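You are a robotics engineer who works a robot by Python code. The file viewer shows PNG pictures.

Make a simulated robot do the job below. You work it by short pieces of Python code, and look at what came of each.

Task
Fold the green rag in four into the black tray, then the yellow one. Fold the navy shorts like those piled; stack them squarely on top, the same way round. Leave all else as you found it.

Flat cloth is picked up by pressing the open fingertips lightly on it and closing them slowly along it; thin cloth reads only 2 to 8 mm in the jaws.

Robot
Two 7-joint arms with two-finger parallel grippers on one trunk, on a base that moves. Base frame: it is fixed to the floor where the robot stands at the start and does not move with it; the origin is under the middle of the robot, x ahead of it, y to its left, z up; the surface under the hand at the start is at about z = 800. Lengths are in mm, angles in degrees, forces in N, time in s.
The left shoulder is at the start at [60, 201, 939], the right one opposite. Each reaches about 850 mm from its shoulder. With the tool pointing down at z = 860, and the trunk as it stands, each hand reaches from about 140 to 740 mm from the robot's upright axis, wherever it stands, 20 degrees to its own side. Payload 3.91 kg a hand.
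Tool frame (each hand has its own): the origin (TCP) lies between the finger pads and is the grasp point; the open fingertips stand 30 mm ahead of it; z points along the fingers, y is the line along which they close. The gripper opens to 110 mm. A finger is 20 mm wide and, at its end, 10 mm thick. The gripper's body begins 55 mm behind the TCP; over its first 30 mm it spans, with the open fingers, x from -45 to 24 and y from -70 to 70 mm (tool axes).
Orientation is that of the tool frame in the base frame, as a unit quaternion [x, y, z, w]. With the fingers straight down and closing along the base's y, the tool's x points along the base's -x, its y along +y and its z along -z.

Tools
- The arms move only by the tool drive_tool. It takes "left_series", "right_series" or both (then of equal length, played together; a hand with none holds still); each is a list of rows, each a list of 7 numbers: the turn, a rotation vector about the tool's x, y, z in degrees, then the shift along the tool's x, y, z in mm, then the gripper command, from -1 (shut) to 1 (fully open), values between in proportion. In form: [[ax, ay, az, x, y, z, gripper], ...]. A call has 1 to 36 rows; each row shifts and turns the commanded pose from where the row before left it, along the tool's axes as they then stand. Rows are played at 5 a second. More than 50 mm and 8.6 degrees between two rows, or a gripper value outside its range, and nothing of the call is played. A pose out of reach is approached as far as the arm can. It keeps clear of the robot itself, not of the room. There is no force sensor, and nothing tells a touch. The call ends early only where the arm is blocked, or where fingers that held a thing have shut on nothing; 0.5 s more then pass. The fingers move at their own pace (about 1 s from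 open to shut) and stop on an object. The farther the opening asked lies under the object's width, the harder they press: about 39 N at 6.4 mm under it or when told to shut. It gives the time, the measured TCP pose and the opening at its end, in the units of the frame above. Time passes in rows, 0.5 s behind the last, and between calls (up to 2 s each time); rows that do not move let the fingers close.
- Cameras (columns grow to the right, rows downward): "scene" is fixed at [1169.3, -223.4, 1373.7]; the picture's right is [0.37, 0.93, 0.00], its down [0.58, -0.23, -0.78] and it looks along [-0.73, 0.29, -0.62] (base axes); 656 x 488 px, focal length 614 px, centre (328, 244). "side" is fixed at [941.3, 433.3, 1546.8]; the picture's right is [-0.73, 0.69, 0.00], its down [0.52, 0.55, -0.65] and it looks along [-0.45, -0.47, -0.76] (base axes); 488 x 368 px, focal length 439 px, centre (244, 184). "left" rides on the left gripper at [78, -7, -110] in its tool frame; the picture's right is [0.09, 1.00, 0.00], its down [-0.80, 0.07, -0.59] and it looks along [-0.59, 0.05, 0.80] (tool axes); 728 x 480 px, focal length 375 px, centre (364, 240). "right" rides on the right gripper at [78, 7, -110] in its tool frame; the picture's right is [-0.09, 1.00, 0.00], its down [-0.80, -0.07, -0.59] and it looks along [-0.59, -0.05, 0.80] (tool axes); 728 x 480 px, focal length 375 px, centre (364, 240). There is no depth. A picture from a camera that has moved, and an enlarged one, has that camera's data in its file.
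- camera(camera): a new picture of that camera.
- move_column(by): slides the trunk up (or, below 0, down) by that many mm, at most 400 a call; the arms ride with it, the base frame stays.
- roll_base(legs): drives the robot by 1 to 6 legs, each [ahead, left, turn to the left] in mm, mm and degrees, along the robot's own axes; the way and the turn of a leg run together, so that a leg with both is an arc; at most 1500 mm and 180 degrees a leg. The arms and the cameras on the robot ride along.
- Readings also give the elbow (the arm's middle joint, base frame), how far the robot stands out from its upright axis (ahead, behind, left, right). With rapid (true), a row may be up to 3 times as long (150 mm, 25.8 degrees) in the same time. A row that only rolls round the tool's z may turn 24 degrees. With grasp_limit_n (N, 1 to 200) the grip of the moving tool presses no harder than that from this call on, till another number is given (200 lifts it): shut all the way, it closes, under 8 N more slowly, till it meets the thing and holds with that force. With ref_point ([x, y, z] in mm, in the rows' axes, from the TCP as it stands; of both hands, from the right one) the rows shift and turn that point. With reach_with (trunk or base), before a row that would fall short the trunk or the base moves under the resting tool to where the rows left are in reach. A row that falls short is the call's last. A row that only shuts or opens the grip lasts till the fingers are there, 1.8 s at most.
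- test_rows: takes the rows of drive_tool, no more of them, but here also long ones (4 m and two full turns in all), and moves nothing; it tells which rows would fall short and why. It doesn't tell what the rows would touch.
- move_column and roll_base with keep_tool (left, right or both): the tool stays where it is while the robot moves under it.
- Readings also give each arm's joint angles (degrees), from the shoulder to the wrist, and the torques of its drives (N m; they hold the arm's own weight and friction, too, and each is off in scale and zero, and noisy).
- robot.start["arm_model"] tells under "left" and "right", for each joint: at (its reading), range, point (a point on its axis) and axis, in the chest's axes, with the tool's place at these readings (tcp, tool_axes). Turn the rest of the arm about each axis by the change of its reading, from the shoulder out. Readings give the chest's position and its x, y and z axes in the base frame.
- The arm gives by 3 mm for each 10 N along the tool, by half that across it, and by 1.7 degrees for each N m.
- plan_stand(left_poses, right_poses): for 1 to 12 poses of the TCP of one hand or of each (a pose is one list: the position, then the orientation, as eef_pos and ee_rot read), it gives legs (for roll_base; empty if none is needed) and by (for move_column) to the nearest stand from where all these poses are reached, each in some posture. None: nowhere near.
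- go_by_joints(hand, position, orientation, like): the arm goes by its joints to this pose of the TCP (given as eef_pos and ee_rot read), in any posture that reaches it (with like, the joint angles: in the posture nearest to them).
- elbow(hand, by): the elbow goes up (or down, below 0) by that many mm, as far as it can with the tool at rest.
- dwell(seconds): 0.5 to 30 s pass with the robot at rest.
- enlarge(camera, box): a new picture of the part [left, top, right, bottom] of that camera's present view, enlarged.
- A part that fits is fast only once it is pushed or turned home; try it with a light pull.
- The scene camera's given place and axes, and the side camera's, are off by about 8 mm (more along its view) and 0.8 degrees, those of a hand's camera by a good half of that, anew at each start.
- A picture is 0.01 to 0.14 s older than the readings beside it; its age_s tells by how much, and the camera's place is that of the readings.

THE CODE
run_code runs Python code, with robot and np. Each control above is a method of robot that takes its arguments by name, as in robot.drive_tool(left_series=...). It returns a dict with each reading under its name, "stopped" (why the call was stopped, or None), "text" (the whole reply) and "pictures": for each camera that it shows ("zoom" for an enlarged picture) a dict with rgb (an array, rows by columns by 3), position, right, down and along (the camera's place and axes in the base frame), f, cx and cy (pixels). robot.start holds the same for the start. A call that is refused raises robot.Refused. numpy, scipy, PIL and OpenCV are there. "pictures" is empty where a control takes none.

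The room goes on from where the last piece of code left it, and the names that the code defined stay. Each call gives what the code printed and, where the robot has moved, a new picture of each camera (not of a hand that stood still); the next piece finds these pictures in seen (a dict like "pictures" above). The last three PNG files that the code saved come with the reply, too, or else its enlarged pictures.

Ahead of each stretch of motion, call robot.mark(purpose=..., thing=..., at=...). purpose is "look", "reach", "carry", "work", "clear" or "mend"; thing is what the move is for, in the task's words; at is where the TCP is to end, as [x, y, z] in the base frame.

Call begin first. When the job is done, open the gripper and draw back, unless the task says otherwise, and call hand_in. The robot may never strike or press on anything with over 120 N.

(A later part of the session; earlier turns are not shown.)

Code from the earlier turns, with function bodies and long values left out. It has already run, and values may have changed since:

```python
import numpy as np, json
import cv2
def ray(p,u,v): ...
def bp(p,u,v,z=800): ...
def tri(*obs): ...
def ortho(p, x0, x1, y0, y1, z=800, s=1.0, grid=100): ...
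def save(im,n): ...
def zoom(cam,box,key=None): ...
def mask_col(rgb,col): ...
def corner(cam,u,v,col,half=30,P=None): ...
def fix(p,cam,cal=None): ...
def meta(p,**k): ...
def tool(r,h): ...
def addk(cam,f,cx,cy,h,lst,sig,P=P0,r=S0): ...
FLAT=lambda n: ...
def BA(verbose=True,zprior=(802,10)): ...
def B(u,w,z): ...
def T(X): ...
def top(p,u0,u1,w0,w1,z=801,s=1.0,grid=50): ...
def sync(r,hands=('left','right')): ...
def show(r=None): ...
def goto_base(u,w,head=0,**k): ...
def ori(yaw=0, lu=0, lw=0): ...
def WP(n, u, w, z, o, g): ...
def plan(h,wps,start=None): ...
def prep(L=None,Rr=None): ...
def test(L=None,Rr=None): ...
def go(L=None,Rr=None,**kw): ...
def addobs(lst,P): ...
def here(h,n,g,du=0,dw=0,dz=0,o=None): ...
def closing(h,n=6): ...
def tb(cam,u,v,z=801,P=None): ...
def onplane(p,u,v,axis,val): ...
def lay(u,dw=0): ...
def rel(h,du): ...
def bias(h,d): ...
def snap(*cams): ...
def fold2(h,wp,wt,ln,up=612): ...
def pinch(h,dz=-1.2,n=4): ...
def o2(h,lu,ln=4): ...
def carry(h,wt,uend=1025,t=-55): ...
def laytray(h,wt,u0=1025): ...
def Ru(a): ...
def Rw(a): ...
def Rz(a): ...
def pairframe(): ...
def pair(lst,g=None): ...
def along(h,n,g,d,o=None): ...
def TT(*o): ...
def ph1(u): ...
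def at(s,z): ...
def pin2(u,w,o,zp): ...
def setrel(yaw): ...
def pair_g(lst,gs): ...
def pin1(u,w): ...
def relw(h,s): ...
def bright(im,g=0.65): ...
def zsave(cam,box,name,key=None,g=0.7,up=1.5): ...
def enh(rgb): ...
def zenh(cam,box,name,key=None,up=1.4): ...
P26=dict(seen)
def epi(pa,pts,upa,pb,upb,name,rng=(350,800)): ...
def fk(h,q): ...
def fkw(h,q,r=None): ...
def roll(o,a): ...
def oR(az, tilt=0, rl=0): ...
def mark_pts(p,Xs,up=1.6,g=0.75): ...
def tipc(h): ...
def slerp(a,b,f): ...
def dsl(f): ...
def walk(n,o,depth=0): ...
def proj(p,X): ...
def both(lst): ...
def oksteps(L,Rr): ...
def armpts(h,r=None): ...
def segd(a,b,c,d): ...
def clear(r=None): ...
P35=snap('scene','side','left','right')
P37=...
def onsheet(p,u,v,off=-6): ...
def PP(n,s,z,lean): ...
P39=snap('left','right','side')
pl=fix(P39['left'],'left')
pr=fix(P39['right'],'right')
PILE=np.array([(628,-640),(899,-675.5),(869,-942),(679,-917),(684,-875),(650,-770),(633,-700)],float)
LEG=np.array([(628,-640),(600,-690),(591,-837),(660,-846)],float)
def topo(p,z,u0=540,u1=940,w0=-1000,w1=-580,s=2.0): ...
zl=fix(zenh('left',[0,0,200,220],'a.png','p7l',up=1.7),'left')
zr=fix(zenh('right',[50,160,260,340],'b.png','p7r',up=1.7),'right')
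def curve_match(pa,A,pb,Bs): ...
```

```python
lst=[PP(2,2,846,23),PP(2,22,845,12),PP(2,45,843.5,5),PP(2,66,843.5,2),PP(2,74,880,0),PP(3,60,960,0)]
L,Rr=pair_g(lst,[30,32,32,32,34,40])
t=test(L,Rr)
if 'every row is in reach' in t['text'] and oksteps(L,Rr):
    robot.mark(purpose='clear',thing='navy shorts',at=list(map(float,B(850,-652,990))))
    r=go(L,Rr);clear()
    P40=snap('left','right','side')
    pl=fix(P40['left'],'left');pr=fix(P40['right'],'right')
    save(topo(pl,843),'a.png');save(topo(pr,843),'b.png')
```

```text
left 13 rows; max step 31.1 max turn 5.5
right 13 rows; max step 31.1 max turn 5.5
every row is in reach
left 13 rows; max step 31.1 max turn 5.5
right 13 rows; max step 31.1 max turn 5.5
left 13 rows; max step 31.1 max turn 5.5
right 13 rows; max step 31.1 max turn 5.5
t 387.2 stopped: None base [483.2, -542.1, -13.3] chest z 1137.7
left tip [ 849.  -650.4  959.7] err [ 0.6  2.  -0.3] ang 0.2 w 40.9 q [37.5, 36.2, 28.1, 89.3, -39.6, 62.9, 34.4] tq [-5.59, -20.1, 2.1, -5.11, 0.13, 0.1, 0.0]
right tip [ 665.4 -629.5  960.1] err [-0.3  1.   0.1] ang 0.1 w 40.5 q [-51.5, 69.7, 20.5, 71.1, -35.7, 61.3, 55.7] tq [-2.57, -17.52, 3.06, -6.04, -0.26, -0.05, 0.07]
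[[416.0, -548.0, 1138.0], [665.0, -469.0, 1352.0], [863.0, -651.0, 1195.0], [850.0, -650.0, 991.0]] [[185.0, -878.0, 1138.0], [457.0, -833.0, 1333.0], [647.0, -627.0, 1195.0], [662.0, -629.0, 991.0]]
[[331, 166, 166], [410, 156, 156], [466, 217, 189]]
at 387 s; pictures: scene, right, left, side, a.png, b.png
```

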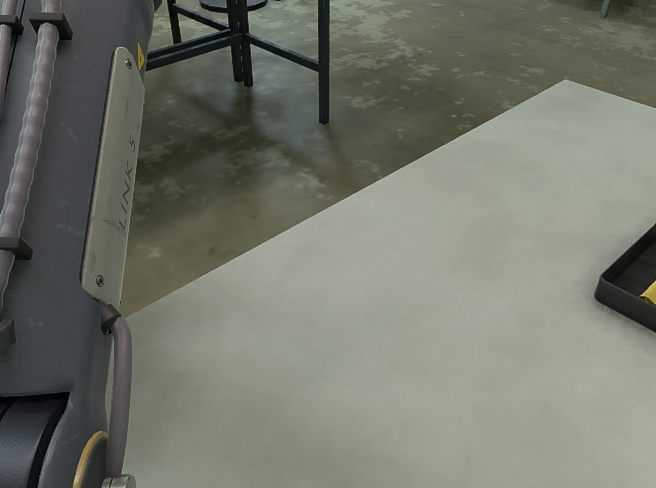

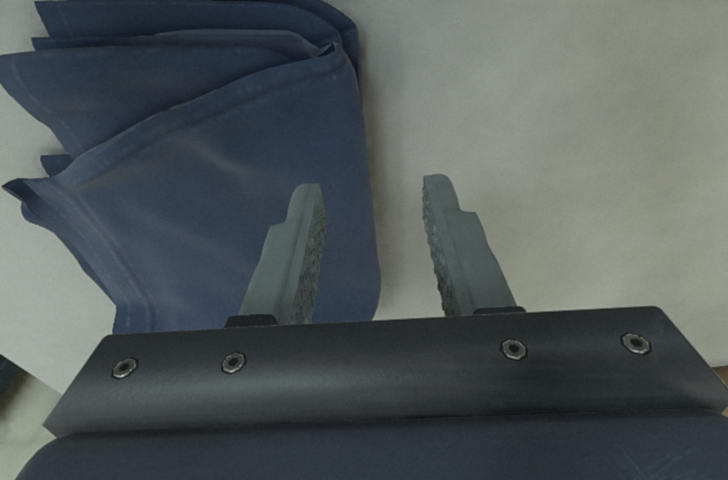

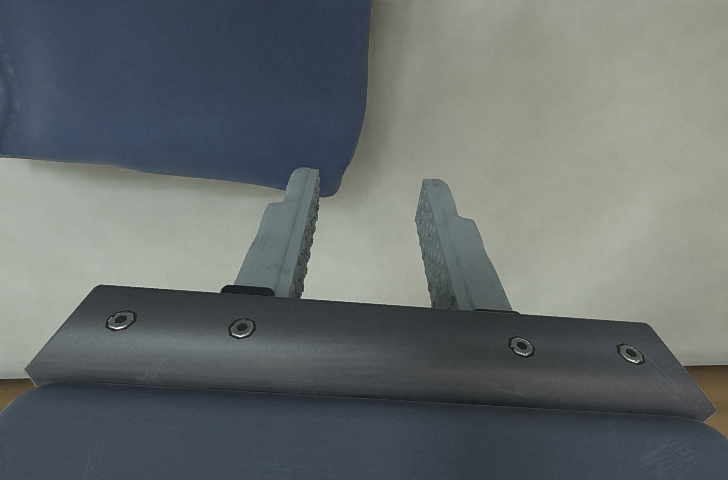

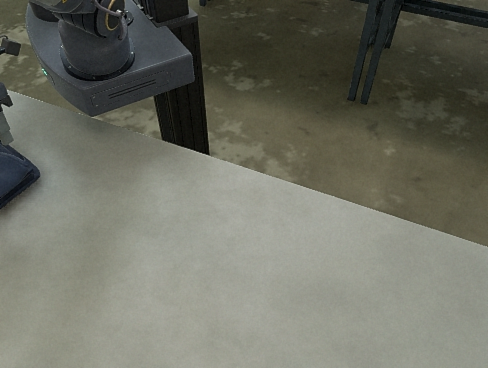

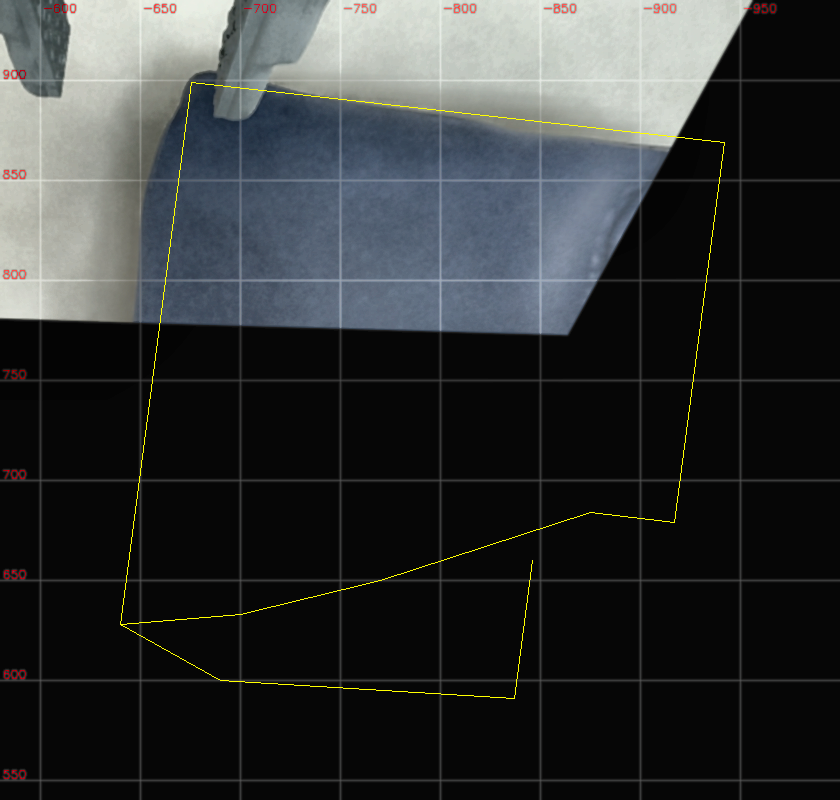

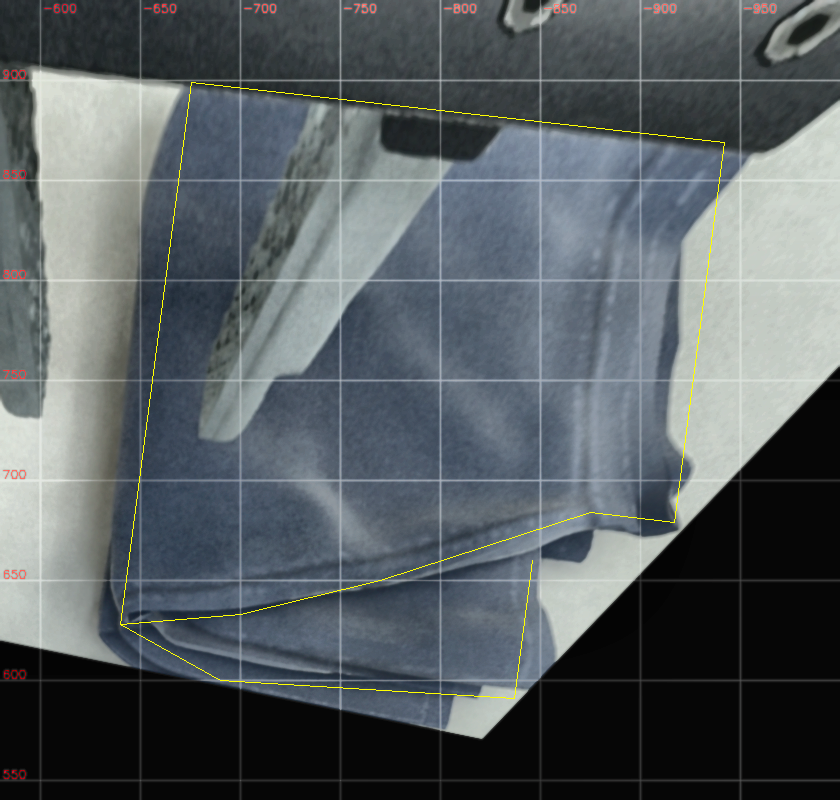

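```python
zd=fix(zenh('side',[0,130,80,220],'a.png','p8d',up=2.2),'side');zr2=fix(zenh('right',[0,120,260,340],'b.png','p8r',up=1.7),'right');zr3=fix(zenh('right',[0,0,390,200],'c.png','p8r3',up=1.7),'right')
TT((pl,333,196),(pr,376,320))
```

```text
[ 908.4 -674.   833.8] [[6.3, 0.4], [-4.5, 0.4]]
at 387 s; pictures: a.png, b.png, c.png
```

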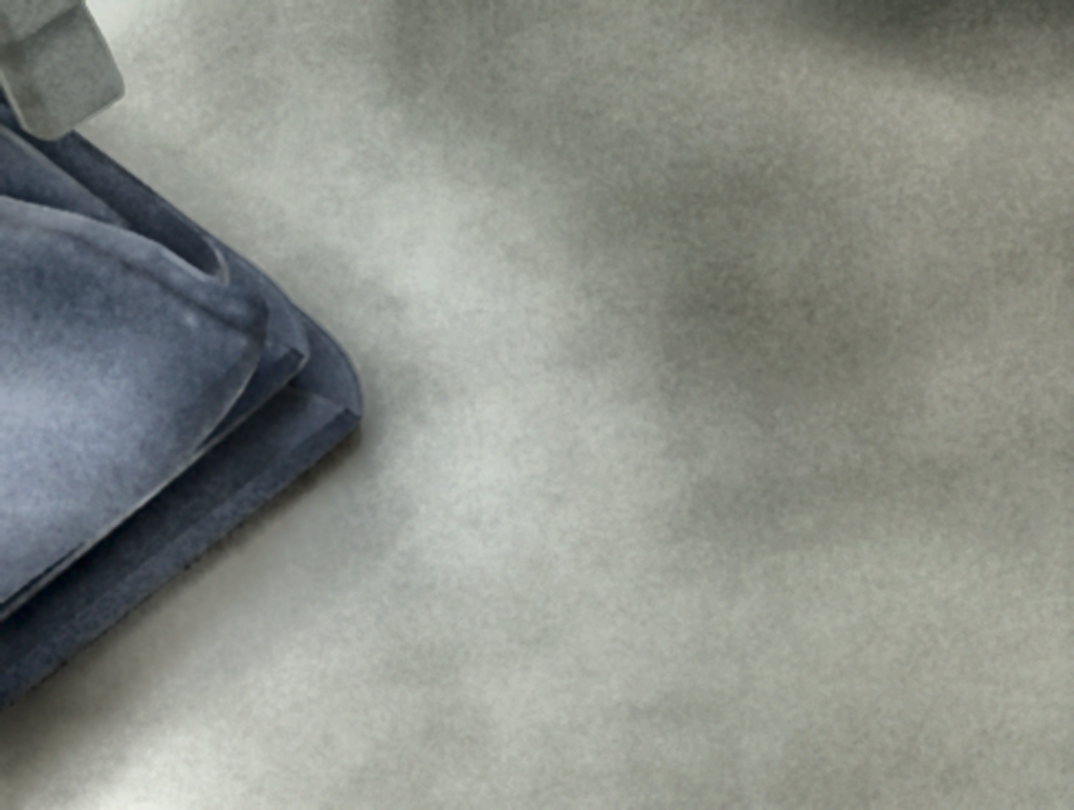

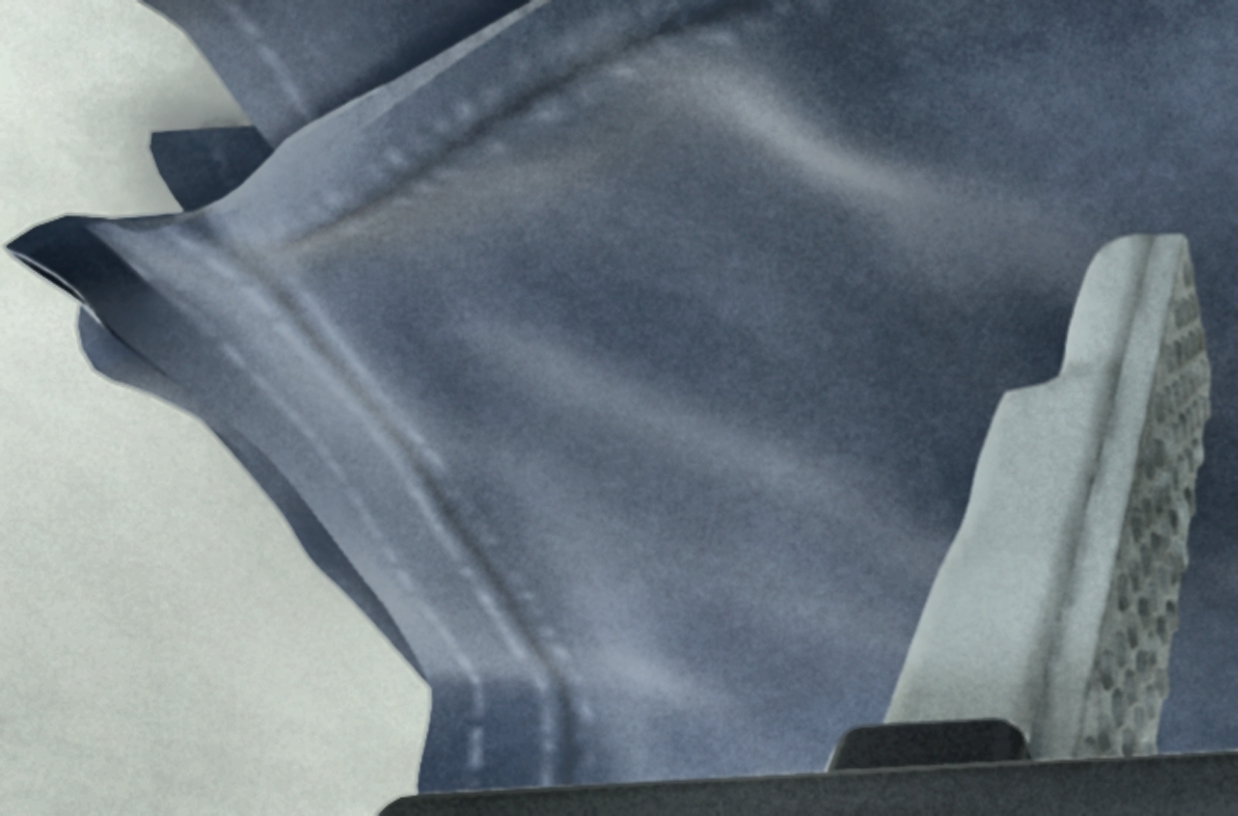

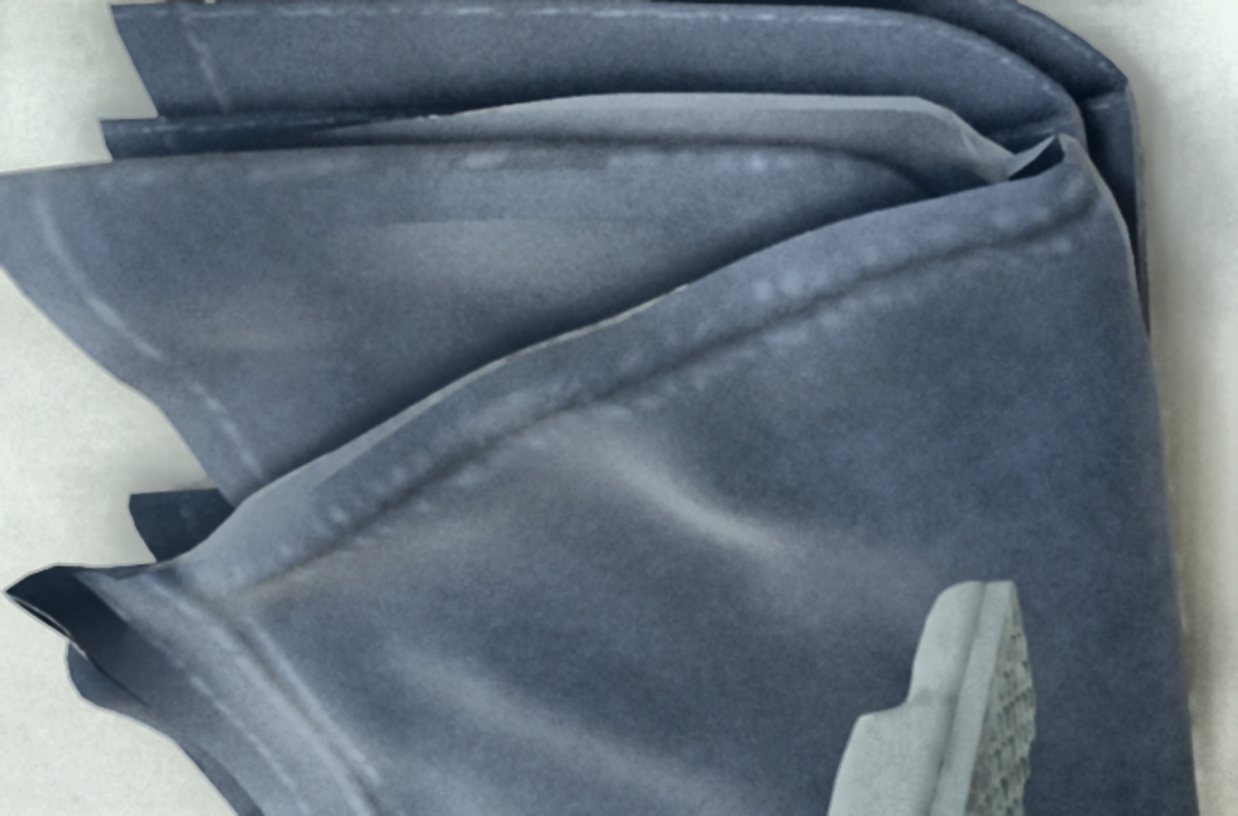

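```python
L=[WP(4,800,-630,1030,ori(-14,-3),75),WP(5,715,-590,1090,ori(-28,-10),105)]
Rr=[WP(4,630,-720,1025,ori(-5,-6),75),WP(5,575,-860,1080,ori(-5,-10),105)]
t=test(L,Rr)
if 'every row is in reach' in t['text'] and oksteps(L,Rr):
    robot.mark(purpose='clear',thing='navy shorts',at=list(map(float,B(570,-860,1110))))
    r=go(L,Rr);clear()
    P41=snap('left','right','side','scene')
    pl=fix(P41['left'],'left');pr=fix(P41['right'],'right')
    save(np.hstack([topo(pl,845,s=1.6),topo(pr,845,s=1.6)]),'a.png')
```

```text
left 9 rows; max step 23.9 max turn 3.1
right 9 rows; max step 34.1 max turn 0.8
every row is in reach
left 9 rows; max step 23.9 max turn 3.1
right 9 rows; max step 34.1 max turn 0.8
left 9 rows; max step 23.9 max turn 3.1
right 9 rows; max step 34.1 max turn 0.8
t 389.6 stopped: None base [483.2, -542.1, -13.3] chest z 1138.1
left tip [ 715.4 -588.8 1089. ] err [ 0.3  1.2 -1. ] ang 0.1 w 105.1 q [45.8, -9.8, 30.7, 121.5, -21.9, 53.5, 1.9] tq [-2.17, -6.99, 0.47, -6.86, -0.08, -0.09, 0.03]
right tip [ 575.8 -859.5 1080.1] err [0.7 0.4 0.1] ang 0.2 w 105.3 q [-24.7, 28.5, 24.3, 106.3, -32.7, 56.8, 35.7] tq [-2.92, -9.33, 2.76, -6.84, -0.36, -0.05, 0.06]
[[415.0, -549.0, 1138.0], [425.0, -464.0, 1465.0], [672.0, -588.0, 1321.0], [709.0, -588.0, 1120.0]] [[184.0, -879.0, 1138.0], [282.0, -994.0, 1441.0], [533.0, -860.0, 1313.0], [569.0, -859.0, 1111.0]]
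[[403, 364, 344], [525, 306, 305], [561, 306, 304]]
at 390 s; pictures: scene, right, left, side, a.png
```

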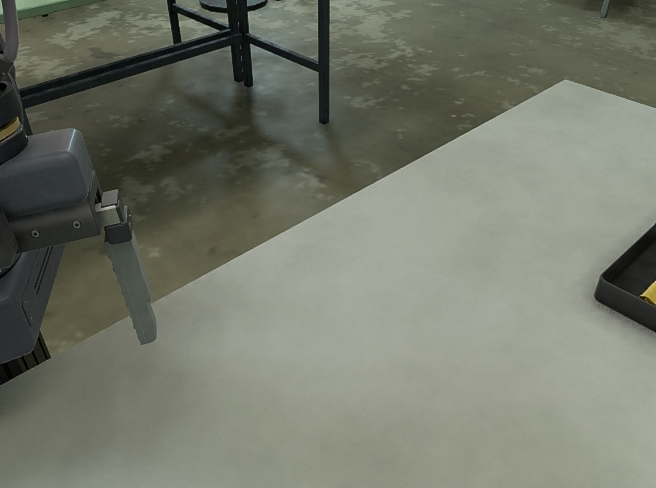

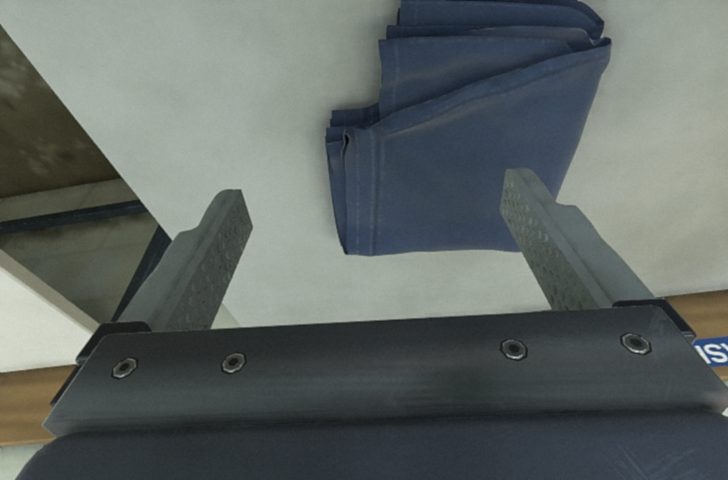

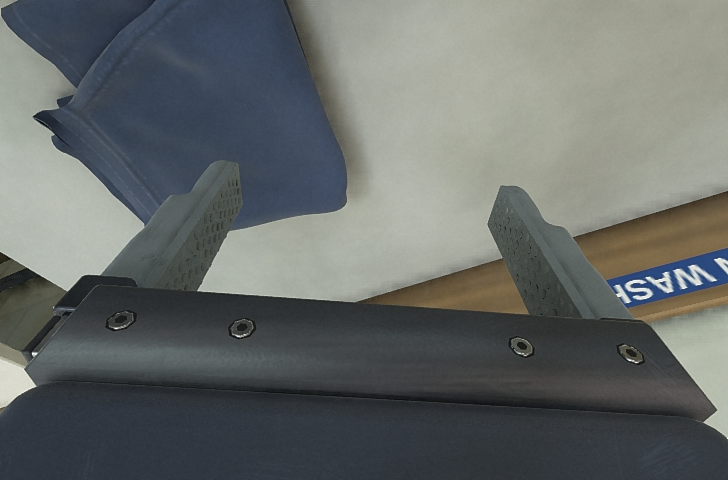

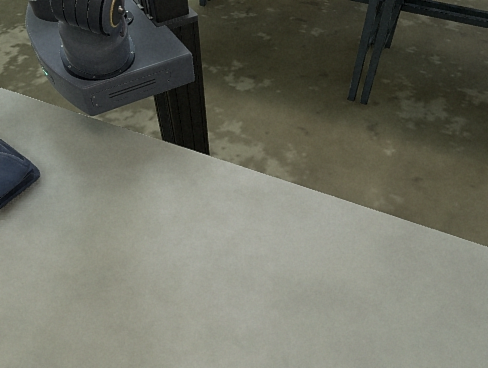

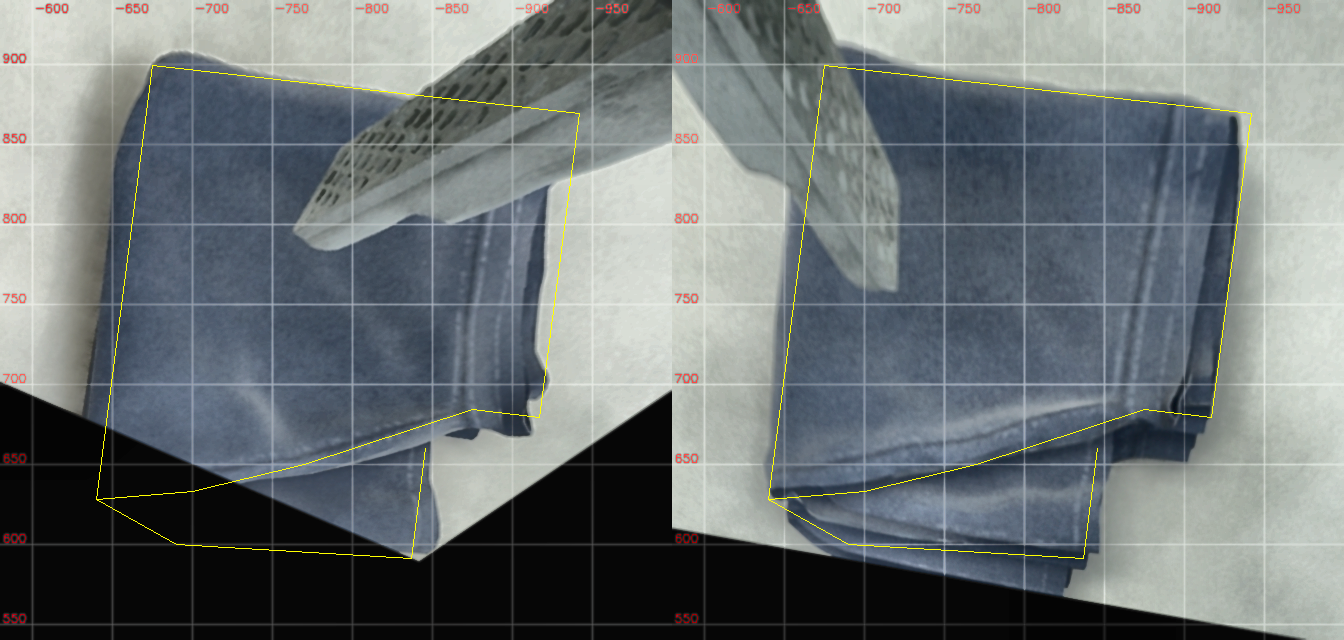

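```python
zr=fix(zenh('right',[300,0,640,275],'a.png','fin',up=1.7),'right')
TT((pl,33,117),(pr,346,135));TT((pl,346,205),(pr,520,250))
print('pile corners now',onplane(pr,326,128,2,826),onplane(pr,332,111,2,813))
zenh('scene',[570,200,656,350],'b.png','fint',up=1.2)
a=bright(P37['left']['rgb'][220:400,520:728],.75);b=bright(P35['scene']['rgb'][200:380,448:656],.75);c=bright(P41['scene']['rgb'][200:380,448:656],.75)
save(cv2.resize(np.hstack([a,bright(P26['scene']['rgb'][200:380,448:656],.75),c]),None,fx=2,fy=2,interpolation=cv2.INTER_CUBIC),'c.png')
```

```text
[ 666.2 -890.4  868.1] [[0.2, 1.2], [0.3, -1.0]]
[ 912.4 -681.8  838.1] [[-0.1, 2.2], [0.6, -1.9]]
pile corners now [ 679.4 -915.9  826. ] [ 667.7 -906.9  813. ]
at 390 s; pictures: a.png, b.png, c.png
```

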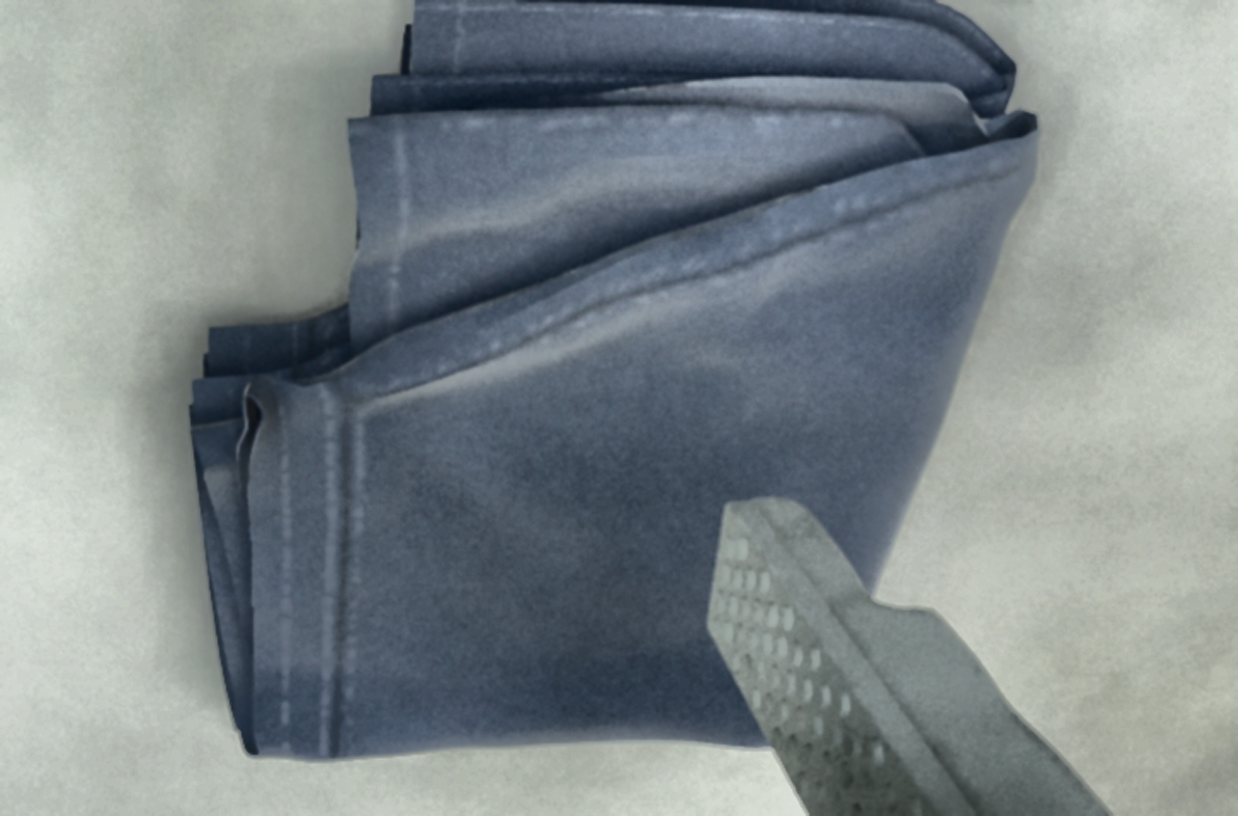

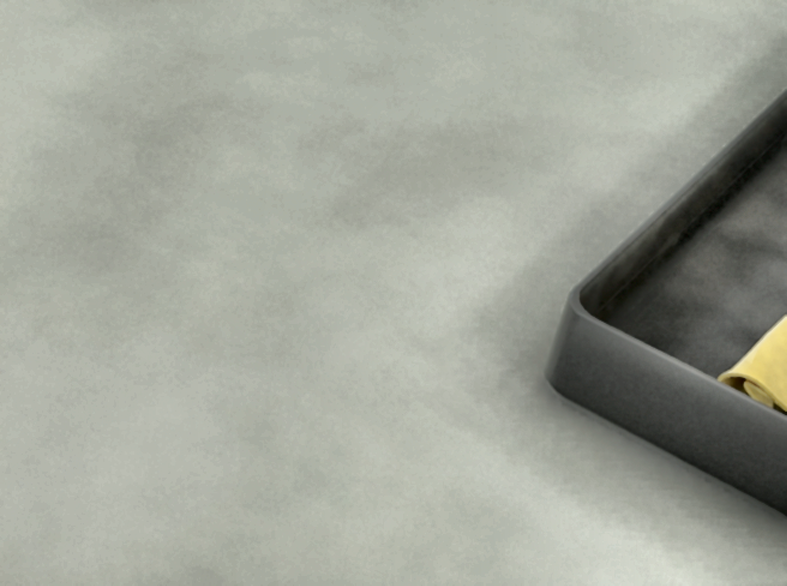

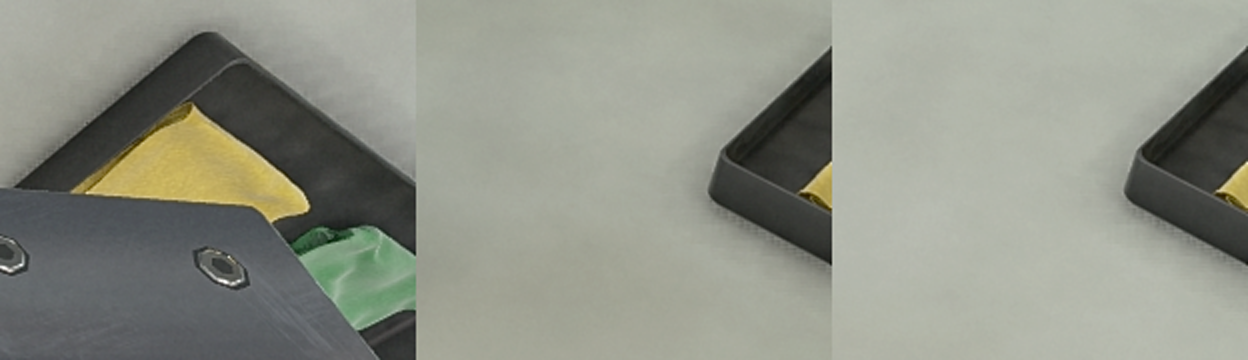

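Request:
hand_in()

```text
Handed in.
```

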